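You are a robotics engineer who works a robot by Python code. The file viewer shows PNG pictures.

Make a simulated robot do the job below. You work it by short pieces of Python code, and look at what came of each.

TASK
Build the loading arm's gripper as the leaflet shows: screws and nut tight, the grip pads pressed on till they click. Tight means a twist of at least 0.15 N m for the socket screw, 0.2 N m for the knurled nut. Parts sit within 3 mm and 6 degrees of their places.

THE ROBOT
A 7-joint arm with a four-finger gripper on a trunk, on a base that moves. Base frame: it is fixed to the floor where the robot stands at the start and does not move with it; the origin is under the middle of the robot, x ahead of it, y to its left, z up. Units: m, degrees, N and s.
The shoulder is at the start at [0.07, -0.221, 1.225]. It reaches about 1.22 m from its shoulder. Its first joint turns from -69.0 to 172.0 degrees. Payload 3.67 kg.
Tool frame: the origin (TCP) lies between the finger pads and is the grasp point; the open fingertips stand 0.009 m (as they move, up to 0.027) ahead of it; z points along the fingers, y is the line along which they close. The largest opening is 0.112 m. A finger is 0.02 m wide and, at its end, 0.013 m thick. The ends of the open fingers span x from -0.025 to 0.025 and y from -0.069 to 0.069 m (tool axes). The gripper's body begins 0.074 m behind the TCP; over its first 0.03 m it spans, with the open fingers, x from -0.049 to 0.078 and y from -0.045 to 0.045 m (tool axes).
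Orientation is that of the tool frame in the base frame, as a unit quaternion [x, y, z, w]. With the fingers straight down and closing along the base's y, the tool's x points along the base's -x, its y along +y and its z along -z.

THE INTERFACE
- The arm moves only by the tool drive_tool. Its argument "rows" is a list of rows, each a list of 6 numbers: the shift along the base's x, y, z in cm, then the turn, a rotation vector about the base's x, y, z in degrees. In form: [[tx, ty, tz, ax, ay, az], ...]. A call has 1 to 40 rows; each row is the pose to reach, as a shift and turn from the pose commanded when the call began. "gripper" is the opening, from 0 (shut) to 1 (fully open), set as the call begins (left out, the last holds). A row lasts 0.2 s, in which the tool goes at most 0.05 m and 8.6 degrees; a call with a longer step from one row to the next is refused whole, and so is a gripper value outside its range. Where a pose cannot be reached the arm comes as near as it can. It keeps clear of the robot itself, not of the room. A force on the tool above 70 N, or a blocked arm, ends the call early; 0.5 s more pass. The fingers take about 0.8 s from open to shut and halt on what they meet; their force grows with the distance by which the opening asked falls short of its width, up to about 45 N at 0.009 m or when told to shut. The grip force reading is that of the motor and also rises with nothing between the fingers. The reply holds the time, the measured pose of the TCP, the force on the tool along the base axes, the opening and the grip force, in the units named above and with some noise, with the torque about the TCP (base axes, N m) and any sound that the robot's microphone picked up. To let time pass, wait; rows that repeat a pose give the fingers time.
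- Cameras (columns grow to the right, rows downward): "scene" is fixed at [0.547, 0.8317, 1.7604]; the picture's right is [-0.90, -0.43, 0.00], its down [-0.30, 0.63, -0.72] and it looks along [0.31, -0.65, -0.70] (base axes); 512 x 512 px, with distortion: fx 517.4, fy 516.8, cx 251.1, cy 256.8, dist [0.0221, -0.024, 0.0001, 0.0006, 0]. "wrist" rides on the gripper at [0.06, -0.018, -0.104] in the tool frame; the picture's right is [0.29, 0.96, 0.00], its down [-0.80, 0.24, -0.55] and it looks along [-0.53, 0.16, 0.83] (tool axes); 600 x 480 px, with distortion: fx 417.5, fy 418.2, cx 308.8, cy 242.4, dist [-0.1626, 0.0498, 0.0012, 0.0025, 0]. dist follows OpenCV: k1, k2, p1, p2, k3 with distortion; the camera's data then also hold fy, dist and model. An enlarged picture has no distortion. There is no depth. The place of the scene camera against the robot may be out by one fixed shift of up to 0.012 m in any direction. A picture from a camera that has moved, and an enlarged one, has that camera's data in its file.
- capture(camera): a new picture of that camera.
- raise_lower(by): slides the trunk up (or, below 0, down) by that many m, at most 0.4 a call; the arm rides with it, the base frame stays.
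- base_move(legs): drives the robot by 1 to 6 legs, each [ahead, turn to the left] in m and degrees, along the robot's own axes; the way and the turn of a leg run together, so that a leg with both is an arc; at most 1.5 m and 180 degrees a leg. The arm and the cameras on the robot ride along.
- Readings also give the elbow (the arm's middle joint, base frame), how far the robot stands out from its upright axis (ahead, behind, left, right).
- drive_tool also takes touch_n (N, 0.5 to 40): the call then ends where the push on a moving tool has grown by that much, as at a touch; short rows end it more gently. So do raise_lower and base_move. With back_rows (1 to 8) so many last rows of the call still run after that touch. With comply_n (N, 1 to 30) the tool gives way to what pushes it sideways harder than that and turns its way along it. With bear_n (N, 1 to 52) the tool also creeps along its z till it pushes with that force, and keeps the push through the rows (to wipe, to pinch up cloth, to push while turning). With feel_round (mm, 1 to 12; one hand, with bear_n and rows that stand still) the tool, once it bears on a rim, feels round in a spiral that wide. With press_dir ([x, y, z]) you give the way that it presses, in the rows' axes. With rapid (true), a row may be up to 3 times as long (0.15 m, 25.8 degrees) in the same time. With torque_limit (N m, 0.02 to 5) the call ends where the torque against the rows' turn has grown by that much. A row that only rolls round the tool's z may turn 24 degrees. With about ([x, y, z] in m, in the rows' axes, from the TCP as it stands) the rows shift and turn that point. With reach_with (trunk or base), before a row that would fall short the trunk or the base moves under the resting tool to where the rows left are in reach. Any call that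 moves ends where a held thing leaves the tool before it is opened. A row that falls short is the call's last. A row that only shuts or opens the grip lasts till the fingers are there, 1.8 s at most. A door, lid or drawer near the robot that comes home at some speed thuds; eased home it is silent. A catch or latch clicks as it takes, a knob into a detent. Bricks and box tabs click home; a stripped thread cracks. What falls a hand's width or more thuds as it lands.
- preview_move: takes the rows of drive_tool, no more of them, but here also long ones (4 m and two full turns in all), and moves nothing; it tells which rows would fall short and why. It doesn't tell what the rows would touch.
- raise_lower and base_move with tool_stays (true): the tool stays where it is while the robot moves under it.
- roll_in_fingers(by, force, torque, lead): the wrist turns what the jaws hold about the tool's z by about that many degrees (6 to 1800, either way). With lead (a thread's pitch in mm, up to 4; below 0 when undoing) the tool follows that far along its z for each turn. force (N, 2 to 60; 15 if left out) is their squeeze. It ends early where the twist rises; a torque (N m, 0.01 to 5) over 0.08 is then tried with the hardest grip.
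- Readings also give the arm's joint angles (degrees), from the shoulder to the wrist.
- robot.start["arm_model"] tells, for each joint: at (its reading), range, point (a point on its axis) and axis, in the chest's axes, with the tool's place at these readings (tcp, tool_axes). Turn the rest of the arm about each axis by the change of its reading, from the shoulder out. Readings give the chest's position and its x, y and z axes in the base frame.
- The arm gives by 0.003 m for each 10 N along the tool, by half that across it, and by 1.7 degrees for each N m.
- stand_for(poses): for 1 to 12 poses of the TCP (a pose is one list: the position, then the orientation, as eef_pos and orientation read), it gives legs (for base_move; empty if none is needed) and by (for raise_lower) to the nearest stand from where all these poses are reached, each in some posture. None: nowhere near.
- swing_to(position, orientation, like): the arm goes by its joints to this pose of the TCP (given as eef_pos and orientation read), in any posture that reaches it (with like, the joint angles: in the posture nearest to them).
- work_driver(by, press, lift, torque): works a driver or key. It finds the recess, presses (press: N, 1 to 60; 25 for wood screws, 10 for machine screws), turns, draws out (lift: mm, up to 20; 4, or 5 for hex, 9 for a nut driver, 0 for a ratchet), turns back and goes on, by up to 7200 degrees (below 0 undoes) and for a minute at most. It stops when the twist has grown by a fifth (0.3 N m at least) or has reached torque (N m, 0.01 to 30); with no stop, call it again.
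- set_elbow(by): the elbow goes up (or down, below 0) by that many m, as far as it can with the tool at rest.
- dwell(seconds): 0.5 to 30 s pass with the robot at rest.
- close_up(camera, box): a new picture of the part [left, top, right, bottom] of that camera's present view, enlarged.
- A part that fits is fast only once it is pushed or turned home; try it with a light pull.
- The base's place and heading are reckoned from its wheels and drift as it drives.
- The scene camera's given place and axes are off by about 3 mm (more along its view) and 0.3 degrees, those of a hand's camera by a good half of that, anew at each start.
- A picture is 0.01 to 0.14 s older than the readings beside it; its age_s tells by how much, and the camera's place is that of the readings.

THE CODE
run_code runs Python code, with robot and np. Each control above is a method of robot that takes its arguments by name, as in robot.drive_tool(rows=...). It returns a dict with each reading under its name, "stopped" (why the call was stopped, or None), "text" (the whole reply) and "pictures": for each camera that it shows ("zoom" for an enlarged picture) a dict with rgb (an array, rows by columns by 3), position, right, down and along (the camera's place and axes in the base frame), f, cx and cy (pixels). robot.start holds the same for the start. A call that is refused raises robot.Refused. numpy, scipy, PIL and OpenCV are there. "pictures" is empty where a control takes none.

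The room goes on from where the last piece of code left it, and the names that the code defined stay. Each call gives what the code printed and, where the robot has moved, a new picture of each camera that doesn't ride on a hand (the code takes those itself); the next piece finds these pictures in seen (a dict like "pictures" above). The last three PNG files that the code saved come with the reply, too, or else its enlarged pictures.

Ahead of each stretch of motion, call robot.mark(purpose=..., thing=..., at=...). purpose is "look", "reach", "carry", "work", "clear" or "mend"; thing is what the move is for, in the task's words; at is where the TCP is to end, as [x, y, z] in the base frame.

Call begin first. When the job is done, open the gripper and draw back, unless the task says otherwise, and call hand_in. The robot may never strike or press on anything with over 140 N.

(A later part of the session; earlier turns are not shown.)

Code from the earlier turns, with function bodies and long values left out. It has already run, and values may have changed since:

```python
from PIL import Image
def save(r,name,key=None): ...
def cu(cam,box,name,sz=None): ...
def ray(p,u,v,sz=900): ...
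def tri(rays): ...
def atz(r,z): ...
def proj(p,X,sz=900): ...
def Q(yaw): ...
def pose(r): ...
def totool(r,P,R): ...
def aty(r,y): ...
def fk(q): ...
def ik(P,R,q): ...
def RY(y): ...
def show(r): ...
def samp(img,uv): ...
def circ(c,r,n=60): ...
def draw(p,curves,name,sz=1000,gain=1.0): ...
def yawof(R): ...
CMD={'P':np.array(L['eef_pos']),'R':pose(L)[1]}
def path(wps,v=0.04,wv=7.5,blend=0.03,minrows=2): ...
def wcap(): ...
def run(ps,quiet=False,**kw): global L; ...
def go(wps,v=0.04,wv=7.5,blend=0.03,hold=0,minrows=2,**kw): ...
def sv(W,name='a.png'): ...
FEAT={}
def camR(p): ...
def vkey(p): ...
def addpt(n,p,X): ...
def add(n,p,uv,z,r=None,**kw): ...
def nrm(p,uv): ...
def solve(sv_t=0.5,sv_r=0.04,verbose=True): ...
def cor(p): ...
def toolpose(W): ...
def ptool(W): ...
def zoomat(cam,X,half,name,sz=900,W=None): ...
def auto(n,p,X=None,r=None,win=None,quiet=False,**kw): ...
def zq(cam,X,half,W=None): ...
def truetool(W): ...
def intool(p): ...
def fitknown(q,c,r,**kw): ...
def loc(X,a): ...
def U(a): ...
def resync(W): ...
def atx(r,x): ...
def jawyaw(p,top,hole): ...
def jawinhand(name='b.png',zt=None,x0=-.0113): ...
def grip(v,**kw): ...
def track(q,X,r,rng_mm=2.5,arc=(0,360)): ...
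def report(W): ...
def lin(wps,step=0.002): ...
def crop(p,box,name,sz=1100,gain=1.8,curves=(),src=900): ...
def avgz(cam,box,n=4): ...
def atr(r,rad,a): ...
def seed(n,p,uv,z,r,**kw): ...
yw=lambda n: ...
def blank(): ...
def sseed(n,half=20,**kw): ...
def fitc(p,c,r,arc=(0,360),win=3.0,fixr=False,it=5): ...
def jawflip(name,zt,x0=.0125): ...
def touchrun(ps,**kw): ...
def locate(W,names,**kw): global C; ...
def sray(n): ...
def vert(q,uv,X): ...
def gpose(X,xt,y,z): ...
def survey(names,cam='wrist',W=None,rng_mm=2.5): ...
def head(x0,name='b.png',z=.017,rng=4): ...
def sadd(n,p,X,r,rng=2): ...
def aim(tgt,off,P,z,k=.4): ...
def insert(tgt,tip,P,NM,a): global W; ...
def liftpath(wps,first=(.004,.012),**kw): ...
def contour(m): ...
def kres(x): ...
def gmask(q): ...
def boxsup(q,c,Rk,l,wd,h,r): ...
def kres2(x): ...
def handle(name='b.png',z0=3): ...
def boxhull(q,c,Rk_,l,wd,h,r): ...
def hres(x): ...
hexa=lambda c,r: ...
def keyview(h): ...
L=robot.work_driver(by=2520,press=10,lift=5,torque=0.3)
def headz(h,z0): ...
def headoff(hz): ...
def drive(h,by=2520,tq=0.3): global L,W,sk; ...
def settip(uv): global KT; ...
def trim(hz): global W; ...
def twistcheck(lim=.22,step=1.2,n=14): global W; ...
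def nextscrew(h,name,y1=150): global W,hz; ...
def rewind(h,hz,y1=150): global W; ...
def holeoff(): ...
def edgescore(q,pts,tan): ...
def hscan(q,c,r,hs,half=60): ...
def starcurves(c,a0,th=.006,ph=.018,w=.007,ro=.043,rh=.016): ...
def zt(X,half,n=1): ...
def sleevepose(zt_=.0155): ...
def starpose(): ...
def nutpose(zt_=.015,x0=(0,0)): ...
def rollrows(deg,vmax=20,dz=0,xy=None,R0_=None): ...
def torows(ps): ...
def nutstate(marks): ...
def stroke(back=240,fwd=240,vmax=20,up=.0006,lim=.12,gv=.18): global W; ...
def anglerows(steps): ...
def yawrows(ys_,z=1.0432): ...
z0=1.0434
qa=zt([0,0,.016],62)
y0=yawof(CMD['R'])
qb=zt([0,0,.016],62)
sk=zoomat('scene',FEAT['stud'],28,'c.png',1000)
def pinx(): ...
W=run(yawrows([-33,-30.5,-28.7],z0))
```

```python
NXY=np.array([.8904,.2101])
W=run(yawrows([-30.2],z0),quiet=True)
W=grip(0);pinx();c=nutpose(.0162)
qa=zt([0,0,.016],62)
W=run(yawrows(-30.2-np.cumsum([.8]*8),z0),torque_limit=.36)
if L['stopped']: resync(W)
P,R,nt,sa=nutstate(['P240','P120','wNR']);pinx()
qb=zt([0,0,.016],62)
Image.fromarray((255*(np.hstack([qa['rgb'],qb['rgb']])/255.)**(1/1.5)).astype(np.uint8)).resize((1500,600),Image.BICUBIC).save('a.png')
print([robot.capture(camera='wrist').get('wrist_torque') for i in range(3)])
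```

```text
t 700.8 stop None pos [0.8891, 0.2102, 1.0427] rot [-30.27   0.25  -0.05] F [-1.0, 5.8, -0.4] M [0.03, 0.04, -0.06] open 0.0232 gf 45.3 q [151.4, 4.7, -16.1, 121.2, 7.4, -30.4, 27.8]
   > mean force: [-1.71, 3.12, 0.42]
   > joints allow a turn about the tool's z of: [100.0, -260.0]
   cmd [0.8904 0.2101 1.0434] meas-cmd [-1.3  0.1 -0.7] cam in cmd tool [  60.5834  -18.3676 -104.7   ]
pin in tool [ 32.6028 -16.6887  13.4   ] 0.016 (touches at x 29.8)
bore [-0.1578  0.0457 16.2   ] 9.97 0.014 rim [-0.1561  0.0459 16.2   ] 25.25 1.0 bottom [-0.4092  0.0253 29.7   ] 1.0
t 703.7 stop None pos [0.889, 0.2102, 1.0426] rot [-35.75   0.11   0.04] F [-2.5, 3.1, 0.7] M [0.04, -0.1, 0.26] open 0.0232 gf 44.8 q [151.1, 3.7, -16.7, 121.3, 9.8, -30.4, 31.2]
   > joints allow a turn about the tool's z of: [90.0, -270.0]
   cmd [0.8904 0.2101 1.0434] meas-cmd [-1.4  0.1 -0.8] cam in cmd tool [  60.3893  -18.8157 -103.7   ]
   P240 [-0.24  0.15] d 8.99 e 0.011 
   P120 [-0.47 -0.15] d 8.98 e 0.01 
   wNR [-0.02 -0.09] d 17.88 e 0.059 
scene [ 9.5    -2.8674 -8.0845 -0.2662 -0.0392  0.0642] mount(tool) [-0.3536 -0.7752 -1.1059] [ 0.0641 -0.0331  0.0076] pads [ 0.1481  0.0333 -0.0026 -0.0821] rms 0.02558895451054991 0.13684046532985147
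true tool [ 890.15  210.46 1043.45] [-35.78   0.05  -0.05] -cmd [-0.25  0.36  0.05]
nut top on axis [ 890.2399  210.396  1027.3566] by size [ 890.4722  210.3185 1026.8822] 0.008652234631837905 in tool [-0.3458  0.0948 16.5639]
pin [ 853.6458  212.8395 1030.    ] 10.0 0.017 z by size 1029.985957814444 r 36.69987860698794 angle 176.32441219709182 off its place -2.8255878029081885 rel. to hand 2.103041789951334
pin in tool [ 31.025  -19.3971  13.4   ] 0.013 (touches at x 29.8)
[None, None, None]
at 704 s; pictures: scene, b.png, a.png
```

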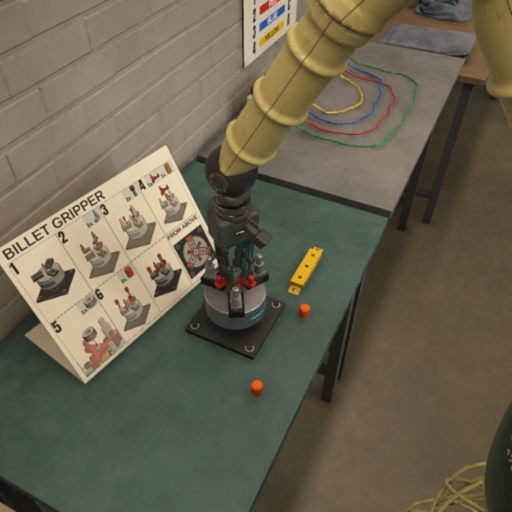

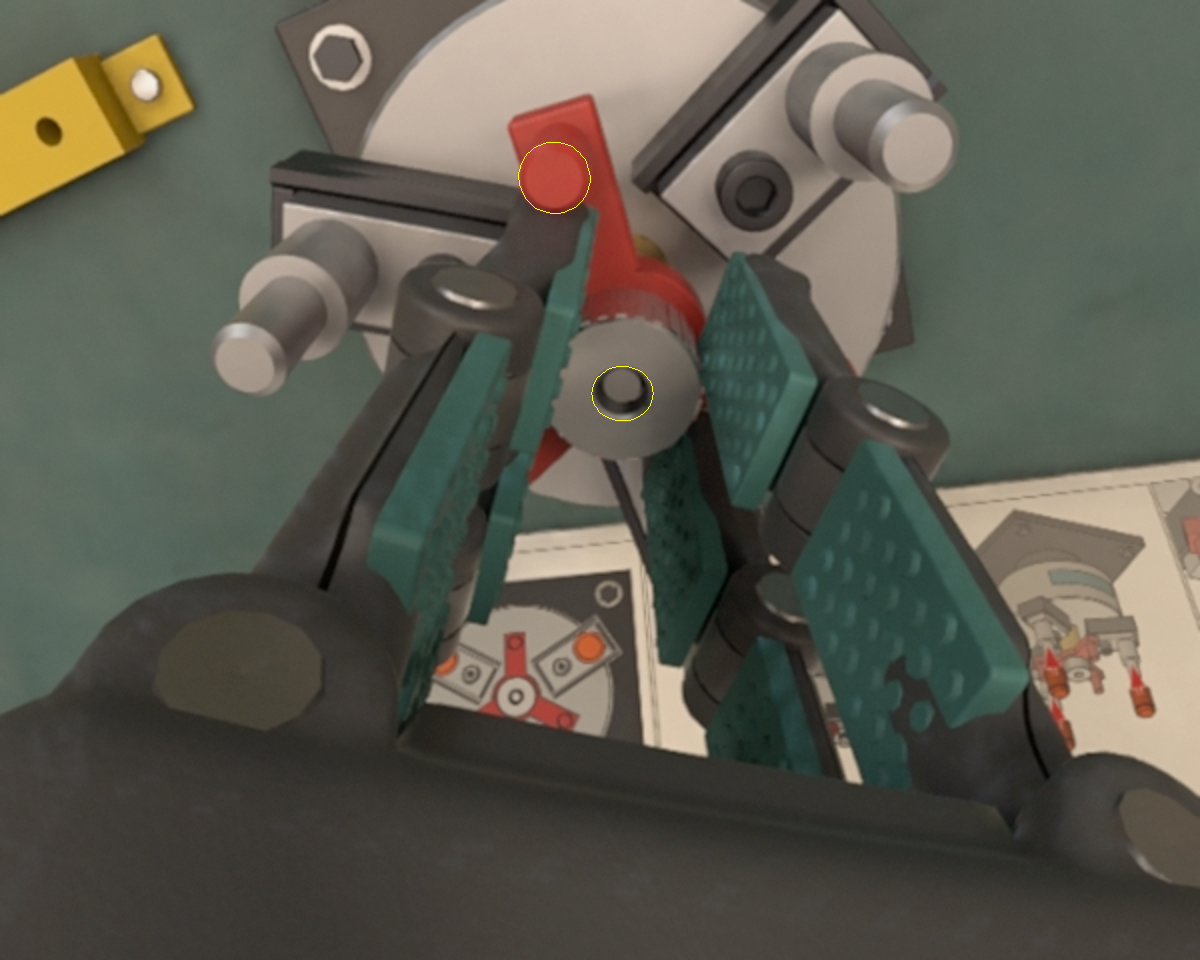

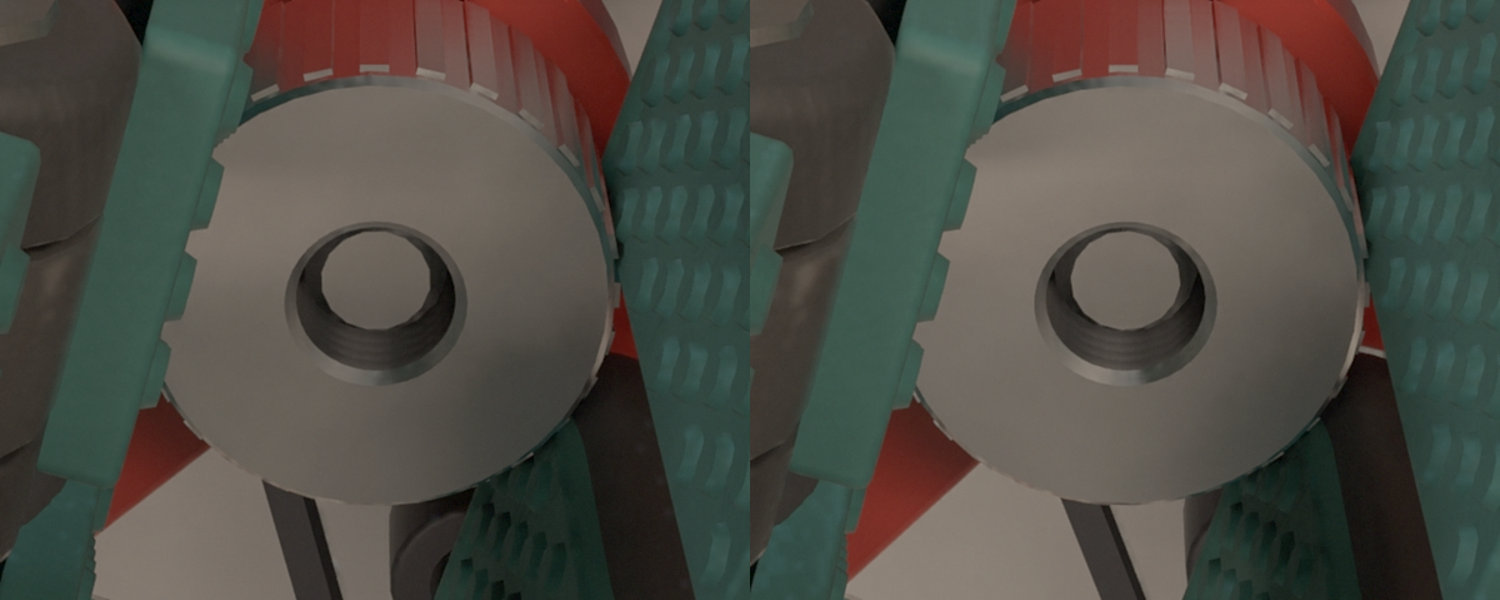

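```python
W=run(yawrows(-36.6-np.cumsum([.8]*3),z0),torque_limit=.3)
if L['stopped']: resync(W)
P,R,nt,sa=nutstate(['P240','P120','wNR']);pinx()
sk=zoomat('scene',FEAT['stud'],28,'c.png',1000)
def starscene(a0=57):
    q=cor(zq('scene',FEAT['stud'],28));pins=[]
    for a in(a0,a0+120):
        c_,r_,e_=track(q,np.r_[(FEAT['stud']+.036*U(a))[:2],1.030],.005,3);pins.append(c_)
    a=np.degrees(np.arctan2(*(pins[0]-pins[1])[1::-1]))+30;print('star angle by two pins',a,'off',a-59.15,'centre off',((pins[0]-.036*U(a))-FEAT['stud'])[:2]*1000)
starscene();blank()
```

```text
t 704.6 stop None pos [0.889, 0.2102, 1.0426] rot [-38.28   0.11   0.04] F [-2.3, 2.4, 1.8] M [0.07, -0.03, 0.33] open 0.0232 gf 45.5 q [151.0, 3.2, -17.0, 121.3, 10.9, -30.5, 32.7]
   > joints allow a turn about the tool's z of: [90.0, -270.0]
   cmd [0.8904 0.2101 1.0434] meas-cmd [-1.4  0.1 -0.8] cam in cmd tool [  60.9887  -18.1194 -104.9   ]
   P240 [-0.26  0.32] d 9.08 e 0.01 
   P120 [-0.17  1.06] d 9.09 e 0.008 
   wNR [-0.5   0.65] d 17.97 e 0.053 
scene [ 9.5103 -2.8539 -8.0856 -0.2666 -0.0387  0.0646] mount(tool) [-0.3638 -0.774  -1.0866] [ 0.0633 -0.033   0.0082] pads [ 0.1397  0.0327 -0.0105 -0.0807] rms 0.025486966124047793 0.1364565095296983
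true tool [ 890.16  210.48 1043.48] [-38.26   0.05  -0.06] -cmd [-0.24  0.38  0.08]
nut top on axis [ 890.2355  210.413  1027.4152] by size [ 890.4808  210.3191 1026.9065] 0.007598391104008985 in tool [-0.3547  0.0944 16.5759]
pin [ 853.6667  213.0467 1030.    ] 9.99 0.018 z by size 1029.9105124843236 r 36.691295325853304 angle 176.02339973357184 off its place -3.12660026642817 rel. to hand 4.288164234186581
pin in tool [ 30.2629 -20.5656  13.4   ] 0.023 (touches at x 29.8)
star angle by two pins 56.277243590636836 off -2.872756409363163 centre off [-0.94    0.6676]
at 705 s; pictures: scene, b.png, c.png, z.png
```

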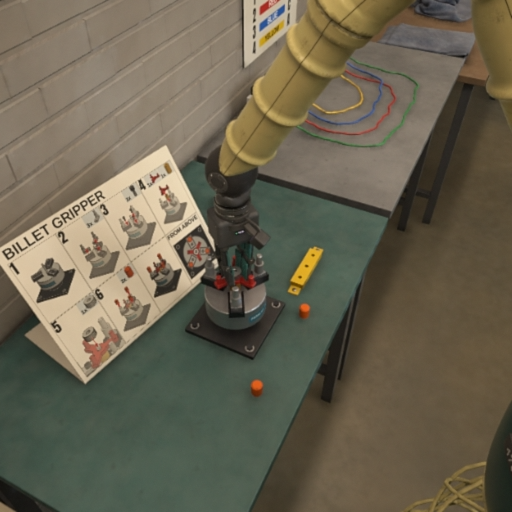

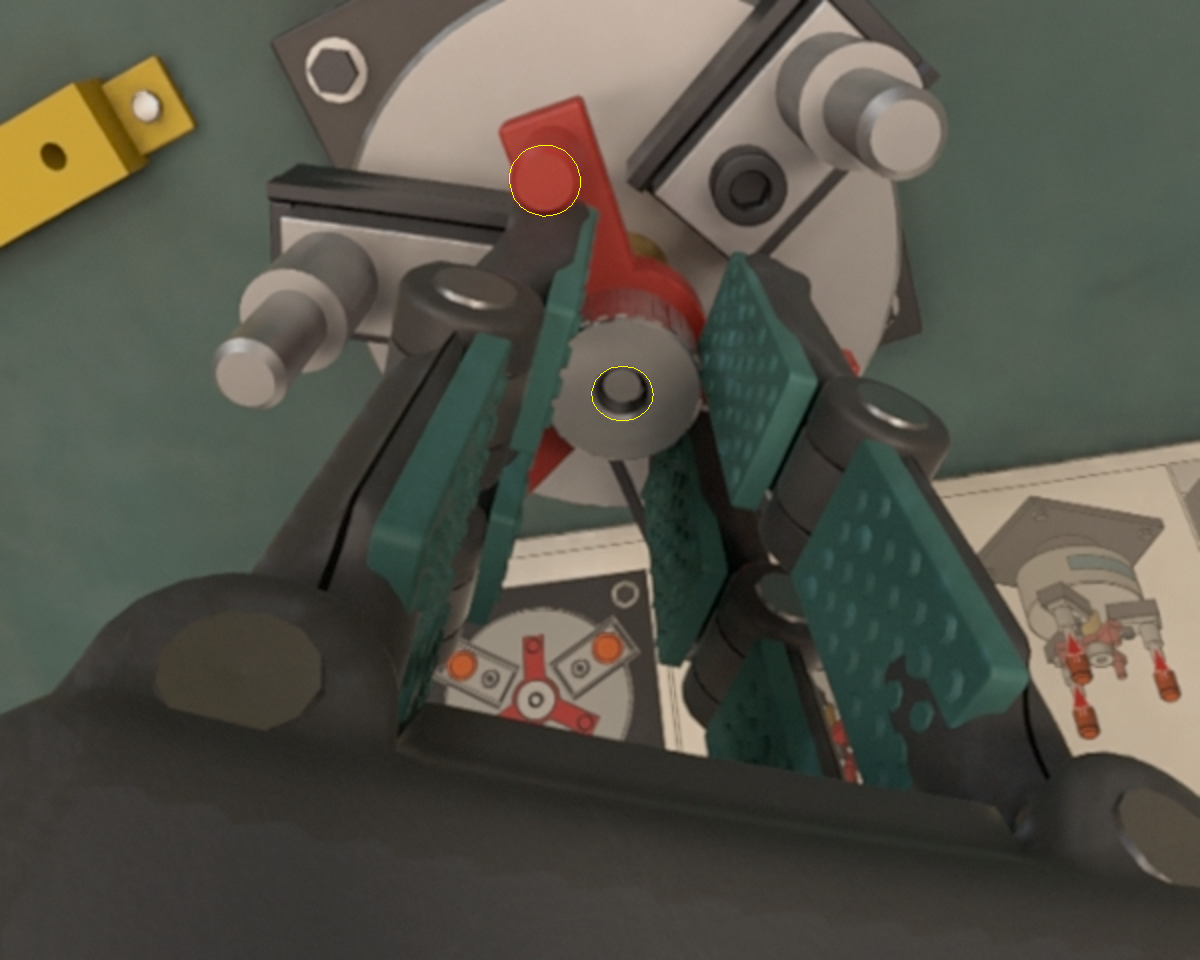

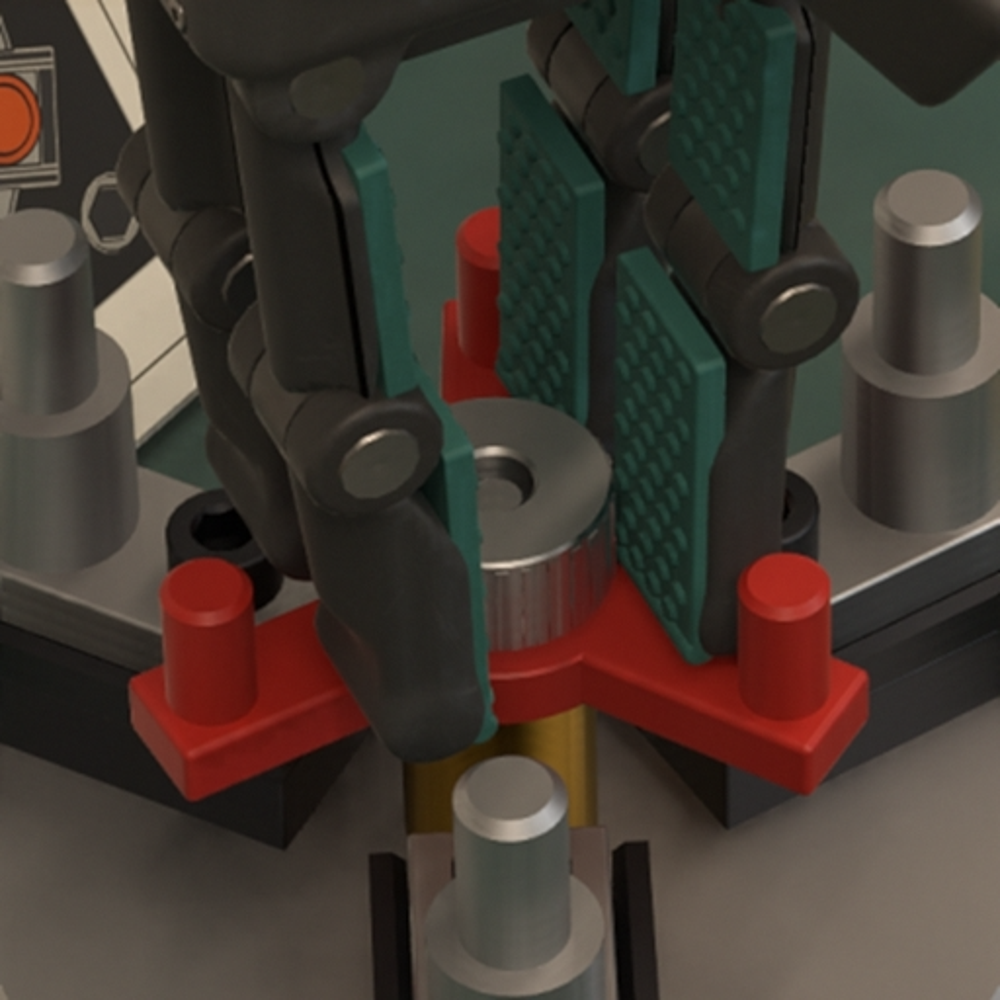

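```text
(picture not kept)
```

```python
W=grip(.255);pinx();starscene()
lf=cu('scene',[170,218,230,278],'c.png',1100)
lw=cu('wrist',[195,295,320,395],'a.png',1100);blank()
```

```text
t 705.3 stop None pos [0.8914, 0.2094, 1.043] rot [-38.9    0.11   0.04] F [-1.0, 0.1, -0.1] M [-0.01, -0.02, -0.02] open 0.0279 gf 0.0 q [150.9, 3.2, -17.1, 121.2, 11.1, -30.6, 33.0]
   > mean force: [-0.49, 0.92, 0.51]
   > joints allow a turn about the tool's z of: [90.0, -270.0]
   cmd [0.8904 0.2101 1.0434] meas-cmd [ 1.  -0.7 -0.4] cam in cmd tool [  59.227   -17.5935 -103.7   ]
pin in tool [ 31.0461 -20.5928  13.4   ] 0.012 (touches at x 29.8)
star angle by two pins 56.2365361085692 off -2.9134638914308013 centre off [-0.9232  0.6787]
at 705 s; pictures: scene, c.png, a.png, z.png
```

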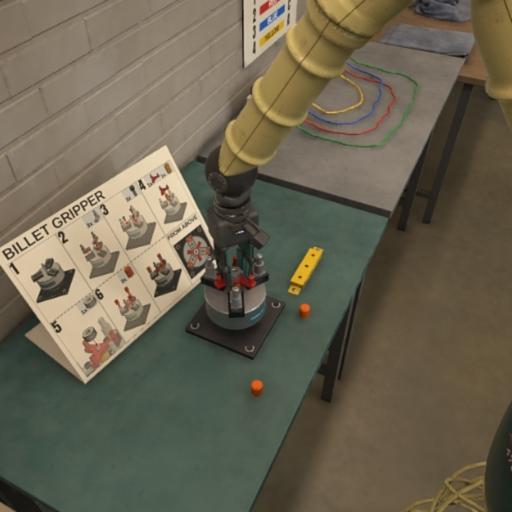

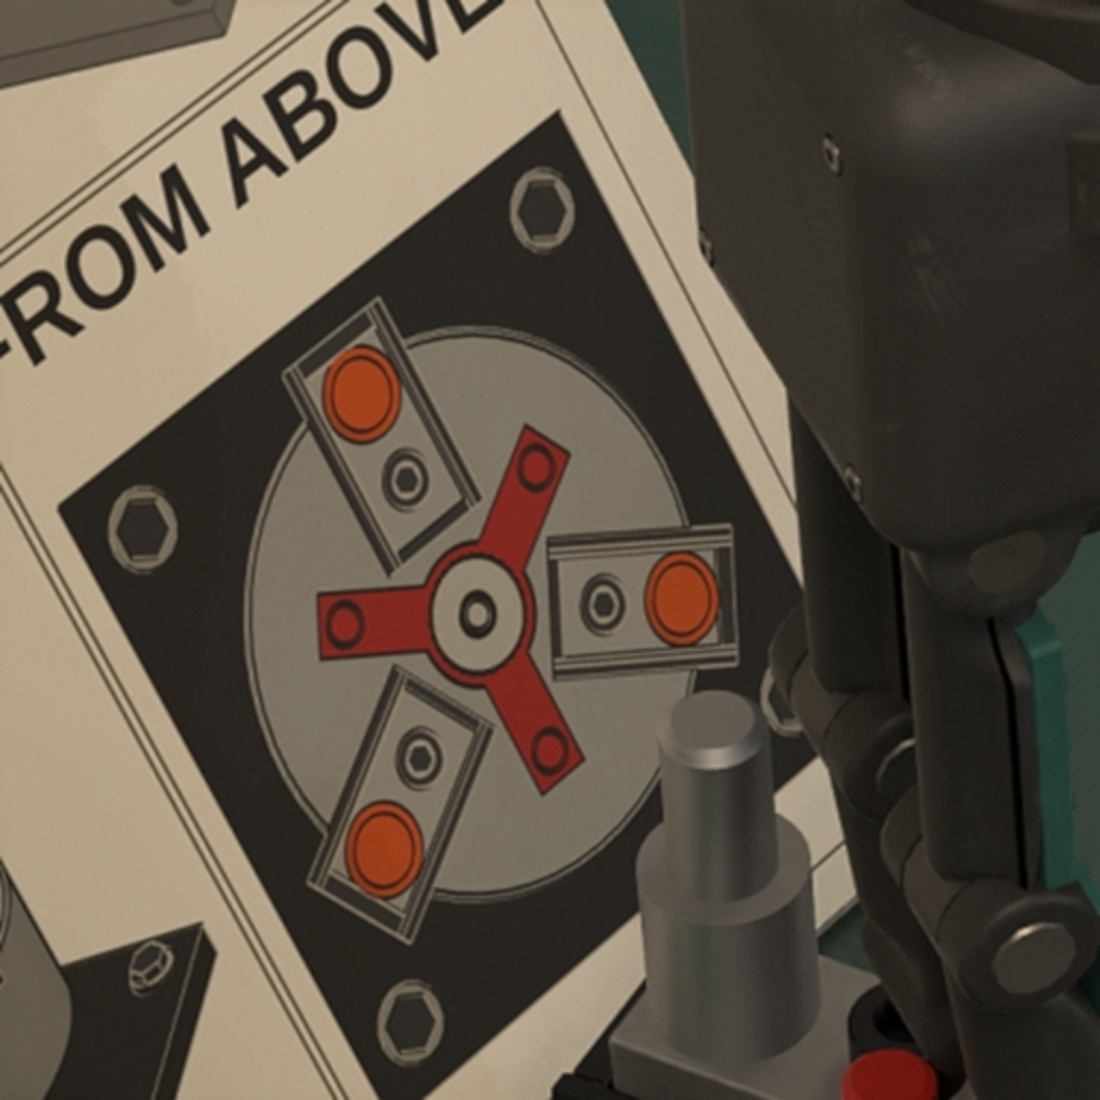

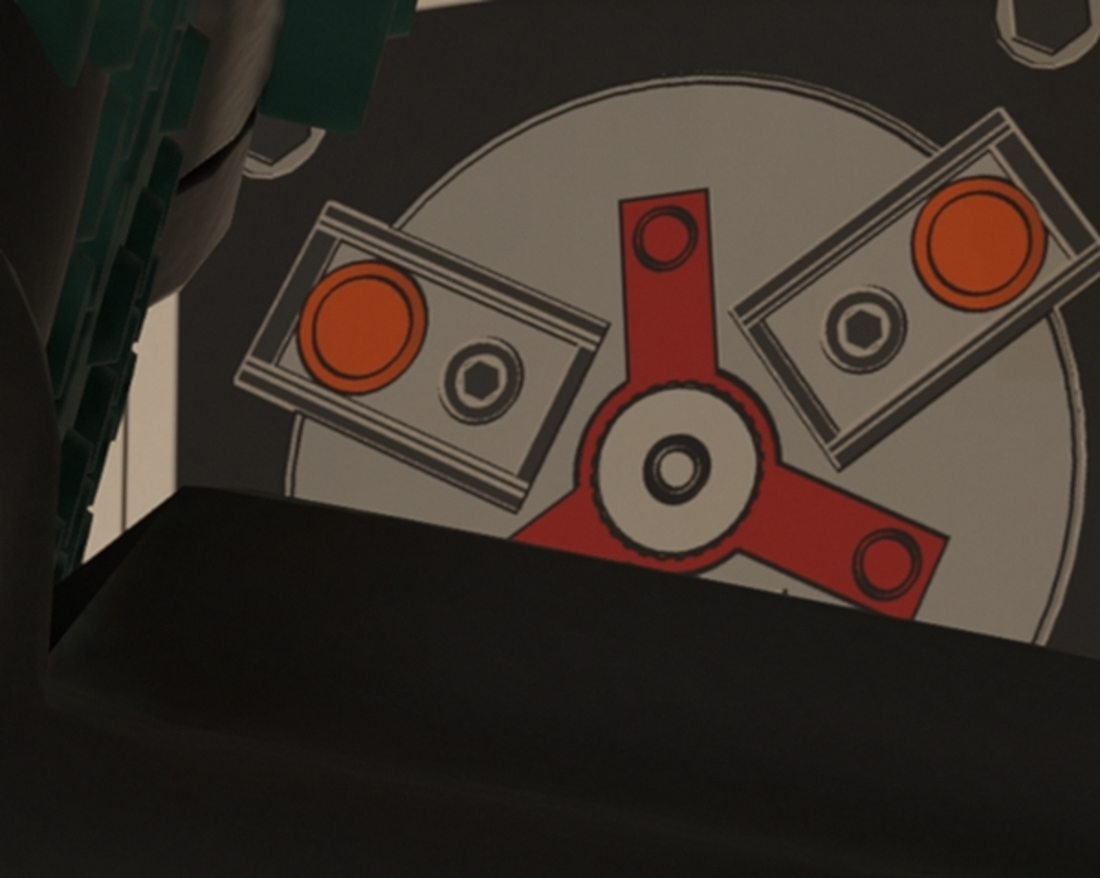

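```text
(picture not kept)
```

```python
NXY=np.array([.8901,.2104])
W=run(yawrows([-35,-31.2],z0),quiet=True)
W=grip(0);pinx()
W=run(yawrows(-31.2-np.cumsum([1.1]*7),z0),torque_limit=.45)
if L['stopped']: resync(W)
P,R,nt,sa=nutstate(['P240','P120','wNR']);pinx();starscene();blank()
```

```text
t 706.7 stop None pos [0.8906, 0.2111, 1.0423] rot [-31.1    0.08   0.14] F [-0.1, 2.4, -0.1] M [0.03, 0.05, -0.03] open 0.0229 gf 44.8 q [151.4, 4.5, -16.2, 121.2, 7.8, -30.5, 28.3]
   > mean force: [-1.04, 0.54, 0.31]
   > joints allow a turn about the tool's z of: [100.0, -270.0]
   cmd [0.8901 0.2104 1.0434] meas-cmd [ 0.5  0.7 -1.1] cam in cmd tool [  60.2584  -18.256  -104.2   ]
pin in tool [ 32.584  -16.7214  13.4   ] 0.018 (touches at x 29.8)
t 710.3 stop None pos [0.8905, 0.2112, 1.0423] rot [-37.81  -0.11  -0.04] F [1.5, 3.4, 3.5] M [0.0, 0.02, 0.43] open 0.0229 gf 44.8 q [151.1, 3.2, -17.0, 121.4, 10.7, -30.3, 32.3]
   > joints allow a turn about the tool's z of: [90.0, -270.0]
   cmd [0.8901 0.2104 1.0434] meas-cmd [ 0.4  0.8 -1.1] cam in cmd tool [  59.5759  -19.8029 -103.    ]
   P240 [-0.7   0.07] d 8.92 e 0.011 
   P120 [-0.6  -0.91] d 8.93 e 0.009 
   wNR [-0.58 -0.08] d 17.83 e 0.05 
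scene [ 9.5225 -2.9313 -8.0242 -0.2723 -0.0392  0.0649] mount(tool) [-0.3556 -0.772  -1.0904] [ 0.0614 -0.0334  0.008 ] pads [ 0.1428  0.033  -0.0107 -0.0811] rms 0.025457682268009686 0.13699566517130118
true tool [ 890.11  210.44 1043.45] [-37.76  -0.06  -0.07] -cmd [0.01 0.04 0.05]
nut top on axis [ 890.215   210.3704 1027.3781] by size [ 890.4692  210.276  1026.8554] 0.012869343646697354 in tool [-0.3546  0.0969 16.5907]
pin [ 853.7149  213.6515 1030.    ] 10.0 0.018 z by size 1029.9539543164492 r 36.68179115905506 angle 175.0598742942057 off its place -4.090125705794293 rel. to hand 2.8160798673186775
pin in tool [ 30.7696 -19.7407  13.4   ] 0.015 (touches at x 29.8)
star angle by two pins 55.22175033807096 off -3.928249661929037 centre off [-0.9465  0.6786]
at 710 s; pictures: scene, b.png, z.png
```

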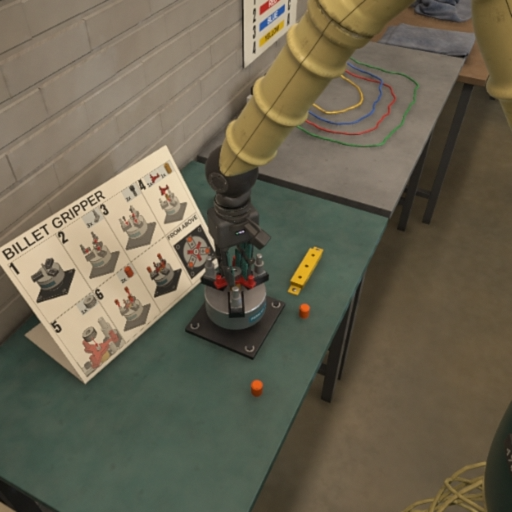

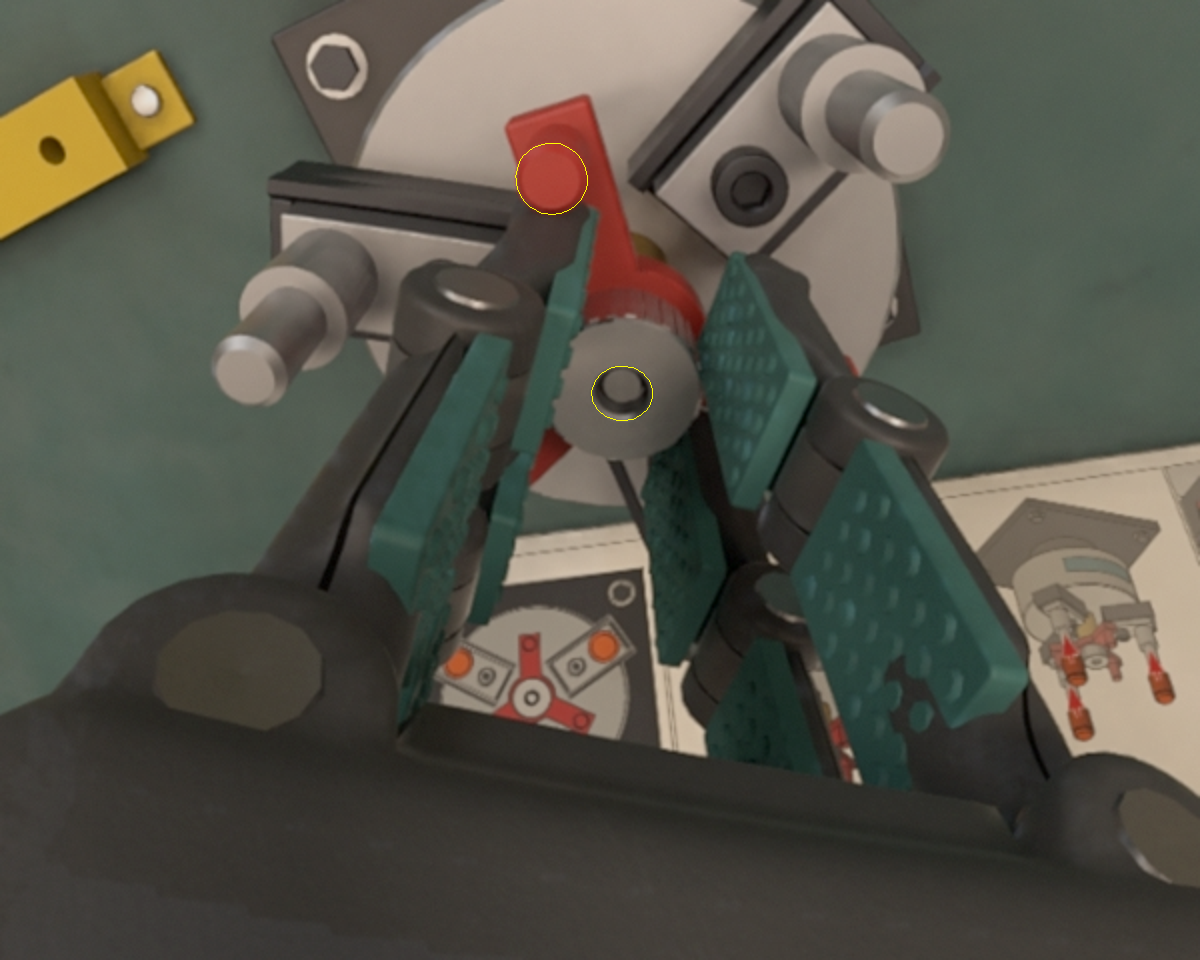

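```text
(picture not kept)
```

```python
robot.mark(purpose='clear',thing='knurled nut',at=list(CMD['P']+[0,0,.045]))
W=grip(.265)
P,R=locate(W,['P240','P120','wNR'])
X=np.r_[FEAT['stud'][:2],1.027];sadd('NB',zq('wrist',X,60,W),X,.005)
X=np.r_[(FEAT['stud']+.0366*U(175))[:2],1.030];sadd('SPb',zq('wrist',X,60,W),X,.005)
g=gpose(FEAT['pad1'],0,15,.947)
robot.mark(purpose='reach',thing='first grip pad',at=[g[0],g[1],.916])
P0=CMD['P'].copy()
ps=[(P0+[0,0,d],RY(-36)) for d in(.003,.009,.018)]
sv_=dict(CMD);CMD['P'],CMD['R']=ps[-1]
ps+=path([(P0+[0,0,.05],-36),([.80,.325,1.075],0),(g+[0,0,.05],13),(g,15)],v=.035,blend=.02);CMD.update(sv_)
for P,R in ps: print((P*1000).round(0),round(yawof(R)),end='; ')
pv=robot.preview_move(rows=torows(ps))['text'];print(pv)
if 'every row is in reach' in pv:
    W=run(ps+[ps[-1]]);sv(W,'b.png')
    P,R=locate(W,['pad1'],rng_mm=4);print('pad in tool',R.T@(FEAT['pad1']-P)*1000)
    sk=zoomat('scene',FEAT['stud'],36,'c.png',1000);draw(cor(sk),[],'c.png',1000,1.5);blank()
```

```text
t 711.8 stop None pos [0.8909, 0.2104, 1.0423] rot [-37.81   0.07   0.15] F [0.5, 1.2, -0.3] M [0.01, 0.04, 0.04] open 0.0298 gf 0.0 q [151.0, 3.3, -17.0, 121.3, 10.8, -30.4, 32.3]
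   > mean force: [-0.26, 0.75, 0.35]
   > joints allow a turn about the tool's z of: [90.0, -270.0]
   cmd [0.8901 0.2104 1.0434] meas-cmd [ 0.8  0.  -1.1] cam in cmd tool [  59.8598  -19.1325 -102.9   ]
   P240 [-0.77  1.07] d 8.94 e 0.012 
   P120 [-0.85  0.31] d 8.95 e 0.009 
   wNR [-0.52  0.79] d 17.85 e 0.051 
scene [ 9.5149 -2.9089 -8.059  -0.2716 -0.039   0.0657] mount(tool) [-0.3634 -0.7671 -1.0775] [ 0.0615 -0.0343  0.0084] pads [ 0.1368  0.0326 -0.0169 -0.0801] rms 0.025298936354939225 0.13689362633921243
true tool [ 890.45  209.97 1043.08] [-37.96  -0.     0.04] -cmd [ 0.35 -0.43 -0.32]
NB [ 0.1085 -0.1366  0.    ] 9.98 0.014
SPb [-0.1121  0.0511  0.    ] 9.99 0.018
[ 890.  210. 1046.] -36; [ 890.  210. 1052.] -36; [ 890.  210. 1061.] -36; [ 890.  210. 1076.] -36; [ 879.  224. 1091.] -32; [ 861.  247. 1088.] -24; [ 843.  270. 1084.] -17; [ 825.  293. 1080.] -10; [ 807.  316. 1076.] -3; [ 793.  333. 1053.] 4; [ 783.  343. 1023.] 9; [776. 351. 991.] 13; [775. 352. 962.] 14; [775. 352. 947.] 15; every row is in reach
t 715.1 stop None pos [0.7766, 0.3525, 0.9438] rot [15.29 -0.45  0.06] F [-0.1, -0.1, -0.8] M [0.04, -0.01, 0.03] open 0.0298 gf 0.0 q [144.5, -0.8, 2.3, 131.8, -3.8, -12.3, 11.0]
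   > joints allow a turn about the tool's z of: [110.0, -250.0]
   cmd [0.7752 0.3519 0.947 ] meas-cmd [ 1.4407  0.588  -3.2   ] cam in cmd tool [ 59.5246 -17.9164 -99.8   ]
   pad1 [-0.33  0.51] d 15.9 e 0.028 
scene [ 9.4738 -2.8194 -7.98   -0.2713 -0.0386  0.0662] mount(tool) [-0.3581 -0.7693 -1.0848] [ 0.0615 -0.0346  0.0089] pads [ 0.1402  0.0335 -0.0121 -0.0808] rms 0.025254862745973067 0.13690750181289377
true tool [776.52 352.05 943.25] [15.37 -0.47  0.02] -cmd [ 1.36  0.14 -3.75]
pad in tool [ 1.6559  0.3294 36.8224]
at 715 s; pictures: scene, b.png, c.png, z.png
```

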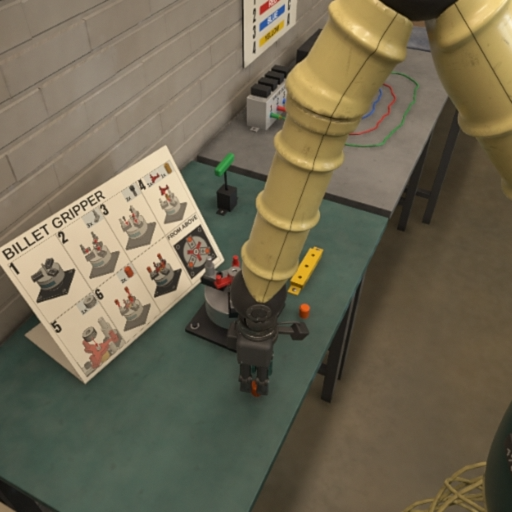

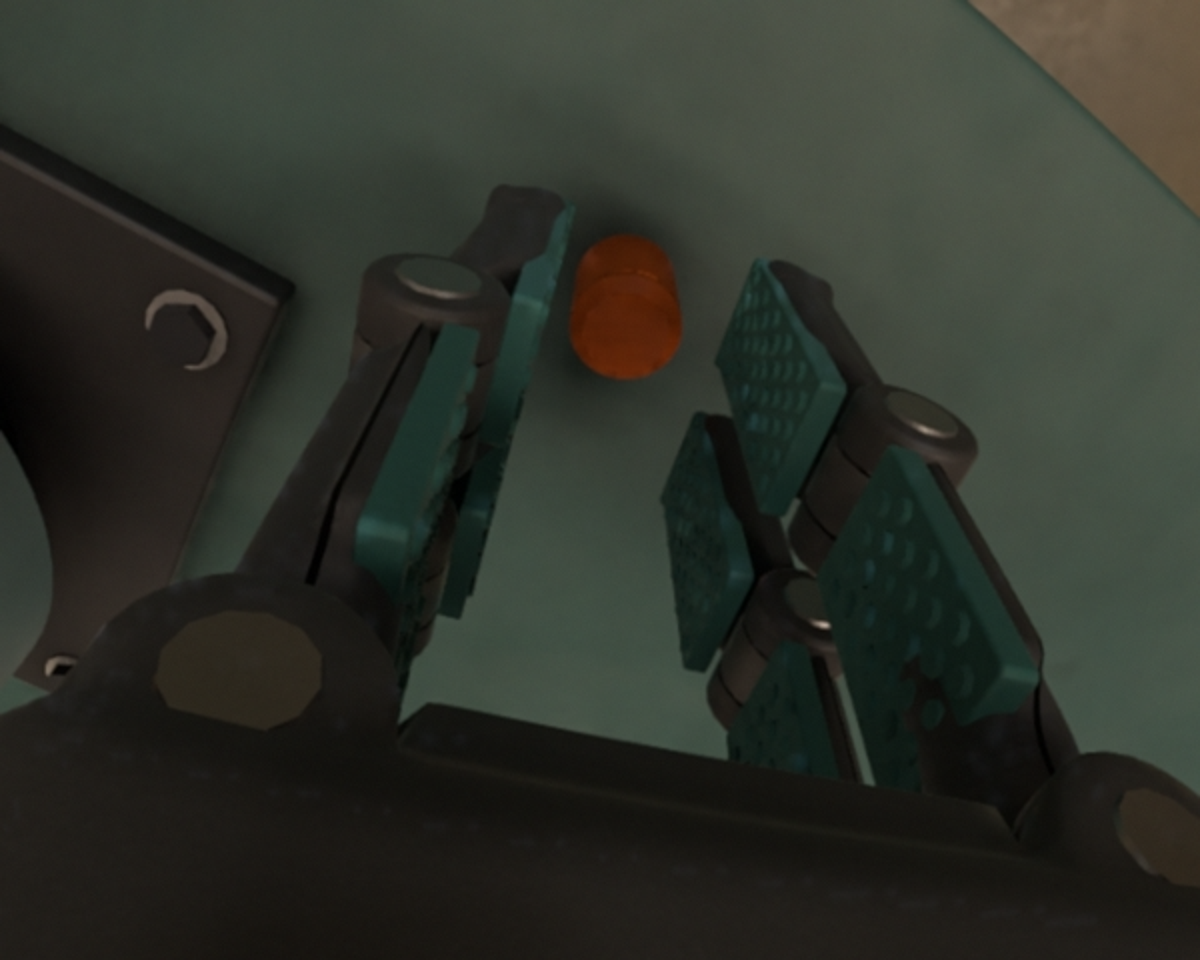

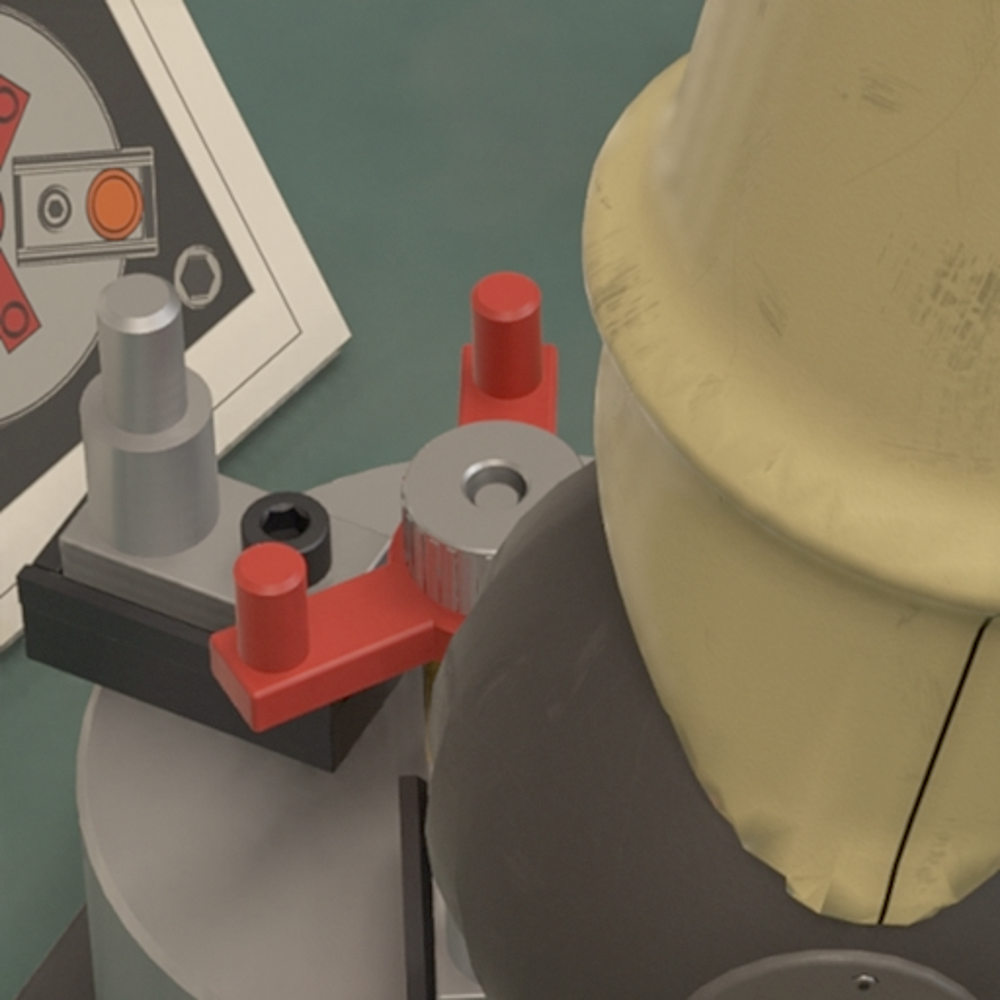

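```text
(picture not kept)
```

```python
for n,a in(('SPa',56.8),('SPc',294.8)):
    X=np.r_[(FEAT['stud']+.036*U(a))[:2],1.030];sadd(n,zq('scene',X,25),X,.005)
survey(['NB'],cam='scene')
PH=.028
def padpose(zt_=.010):
    X=np.array([0,0,zt_]);qt=zt(X+[0,0,.011],72,2)
    c,r,e=track(qt,X,.008,3);o=qt['position'];cs=o+(c-o)*.008/r
    b,rb,eb=fitc(qt,c+[0,0,PH],.010,arc=(-75,45),fixr=True,win=5)
    print('pad top',c*1000,round(r*2000,2),round(e,3),'by size',cs*1000,'bottom',b*1000,round(eb,3))
    draw(qt,[circ(c,r),circ(b,.010)],'a.png',900,1.7);return (cs if e<.1 else c),b
def takepad(n,P):
    global W
    g=aim(FEAT[n],np.array([0,0,.01]),P,FEAT[n][2]+.010,.3)
    W=go([(g,None)],v=.01)
    c,b=padpose()
    if abs(c[0]+.1)>.0008 or abs(c[1])>.0015:
        W=run([(CMD['P']+CMD['R']@np.array([c[0]*.8,c[1]*.6,0]),CMD['R'])]);c,b=padpose()
    return c
g=aim(FEAT['pad1'],np.array([0,0,.01]),P,FEAT['pad1'][2]+.0105,.3)
W=go([(g,None)],v=.01)
c,b=padpose()
if abs(c[0])<.0008 and abs(c[1])<.0015:
    W=grip(0);c,b=padpose(c[2])
sk=zoomat('scene',FEAT['pad1'],28,'c.png',1000);draw(cor(sk),[],'c.png',800,1.5);blank()
```

```text
SPa [-0.1436  0.1959  0.    ] 10.06 0.053
SPc [-0.643   0.8878  0.    ] 10.06 0.028
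   NB [-0.13 -0.13] d 9.9 e 1.0 REJECTED
t 716.4 stop None pos [0.7753, 0.3522, 0.9161] rot [15.29 -0.23  0.03] F [-0.8, 0.8, 0.7] M [0.0, -0.02, 0.02] open 0.0298 gf 0.1 q [141.1, -1.1, 2.1, 131.4, -3.7, -9.3, 11.0]
   > joints allow a turn about the tool's z of: [130.0, -250.0]
   cmd [0.7747 0.3519 0.9169] meas-cmd [ 0.5681  0.3003 -0.8153] cam in cmd tool [  60.9647  -18.7601 -102.8847]
pad top [-0.3186  0.298  10.    ] 15.94 0.027 by size [-0.5278  0.3645 10.4016] bottom [-0.1709  0.3236 38.    ] 1.0
t 716.9 stop None pos [0.7755, 0.352, 0.9159] rot [15.29 -0.23  0.03] F [-0.2, -0.9, 0.1] M [0.0, -0.01, -0.01] open 0.0173 gf 44.8 q [141.1, -1.1, 2.1, 131.4, -3.7, -9.3, 11.0]
   > mean force: [0.03, -0.42, 0.01]
   > joints allow a turn about the tool's z of: [130.0, -250.0]
   cmd [0.7747 0.3519 0.9169] meas-cmd [ 0.7681  0.1003 -1.0153] cam in cmd tool [  60.7267  -19.031  -102.6847]
pad top [-0.4449  0.1827 10.4016] 16.08 0.034 by size [-0.1393  0.0863  9.8143] bottom [-0.0001  0.3729 38.4016] 1.0
at 717 s; pictures: scene, a.png, c.png, z.png
```

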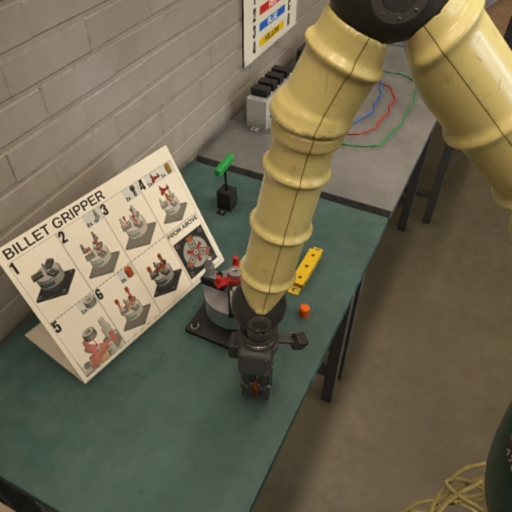

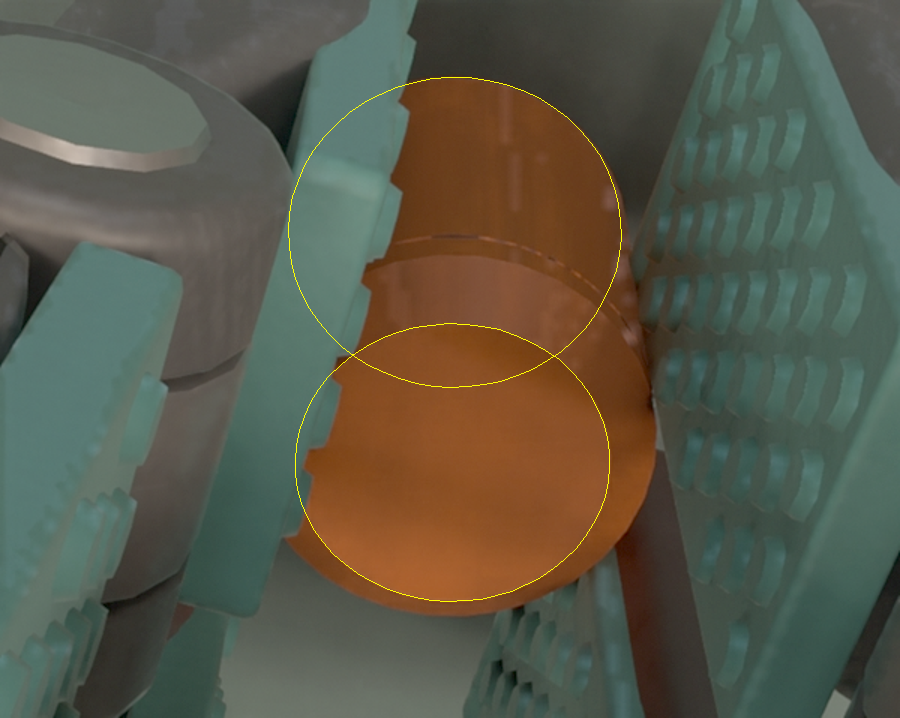

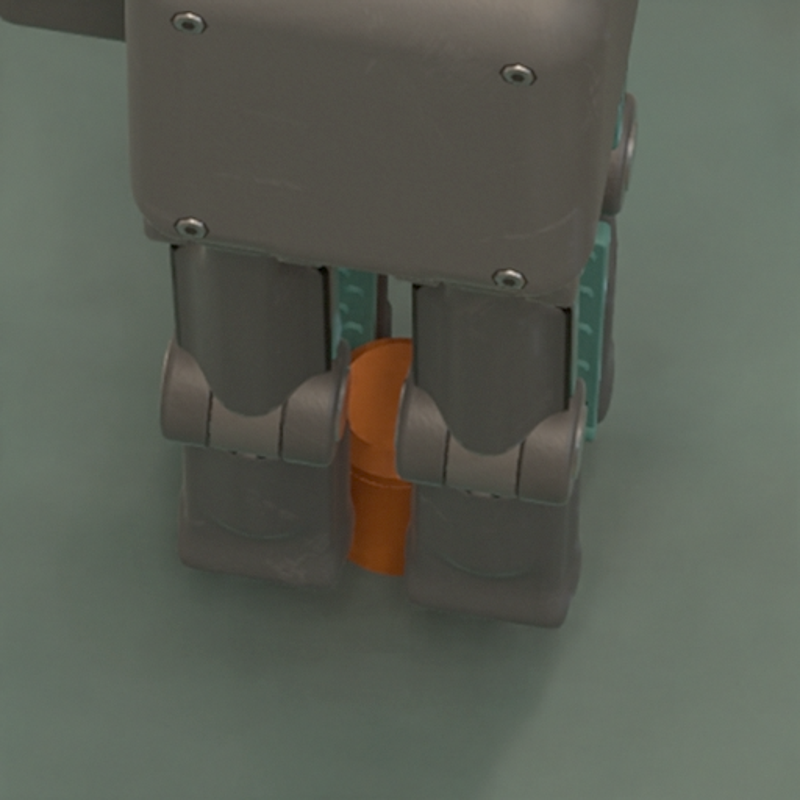

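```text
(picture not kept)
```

```python
PBt=np.array([-.0002,.0001,.0375])
def overpost(n,yaw,name,via):
    global W
    g=FEAT[n]+[0,0,.007]-RY(yaw)@PBt
    robot.mark(purpose='carry',thing=name,at=[g[0],g[1],1.070])
    P0=CMD['P'].copy()
    ps=liftpath([(P0+[0,0,.06],None)]+via+[(g+[0,0,.022],yaw),(g,yaw)],v=.036,blend=.022)
    pv=robot.preview_move(rows=torows(ps))['text'];print(pv)
    assert 'every row is in reach' in pv
    for P,R in ps: print((P*1000).round(0),round(yawof(R)),end='; ')
    W=run(ps+[ps[-1]]);sv(W,'b.png')
def postoff(n,marks):
    global sk
    P,R=locate(W,marks,rng_mm=3);d=FEAT[n]-(P+R@PBt);print('post - pad mouth',d*1000)
    sk=zoomat('scene',FEAT[n],28,'c.png',1000);draw(cor(sk),[],'c.png',900,1.5);return P,R,d
overpost('P120',29,'first grip pad',[([.81,.315,1.10],24)])
P,R,d=postoff('P120',['SPb','NB','P240','wNL'])
c,b=padpose()
```

```text
every row is in reach
[775. 352. 921.] 15; [775. 352. 929.] 15; [775. 352. 944.] 15; [776. 351. 975.] 15; [ 784.  342. 1008.] 17; [ 793.  333. 1041.] 20; [ 803.  323. 1074.] 22; [ 818.  307. 1100.] 25; [ 842.  281. 1104.] 27; [ 862.  260. 1099.] 29; [ 863.  260. 1084.] 29; t 719.7 stop None pos [0.8611, 0.2589, 1.0837] rot [29.18 -0.03 -0.11] F [-0.4, 0.3, 0.4] M [0.01, 0.02, 0.03] open 0.0173 gf 45.1 q [158.1, 11.5, -5.1, 123.7, -15.8, -34.1, -4.8]
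   > joints allow a turn about the tool's z of: [120.0, -210.0]
   cmd [0.8628 0.2596 1.0838] meas-cmd [-1.7248 -0.7388 -0.1423] cam in cmd tool [  61.0884  -17.7478 -104.6577]
   SPb [0.12 0.16] d 10.07 e 0.013 
   NB [0.35 0.34] d 10.03 e 0.008 
P240 out of view
   wNL [-0.25  0.61] d 17.98 e 0.053 
scene [ 9.5257 -2.8452 -7.8624 -0.2772 -0.0366  0.0636] mount(tool) [-0.3565 -0.7623 -1.0904] [ 0.0629 -0.0372  0.0085] pads [ 0.1418  0.034  -0.0099 -0.0811] rms 0.025111607973158465 0.13706713853294542
true tool [ 861.9   259.13 1083.78] [29.19 -0.21 -0.03] -cmd [-0.93 -0.51 -0.06]
post - pad mouth [ 0.7934  0.5327 -6.9114]
pad top [-0.2647  0.1333 10.    ] 16.02 0.035 by size [-0.1892  0.1095  9.8551] bottom [ 0.0769  0.3054 38.    ] 1.0
at 720 s; pictures: scene, b.png, c.png, a.png
```

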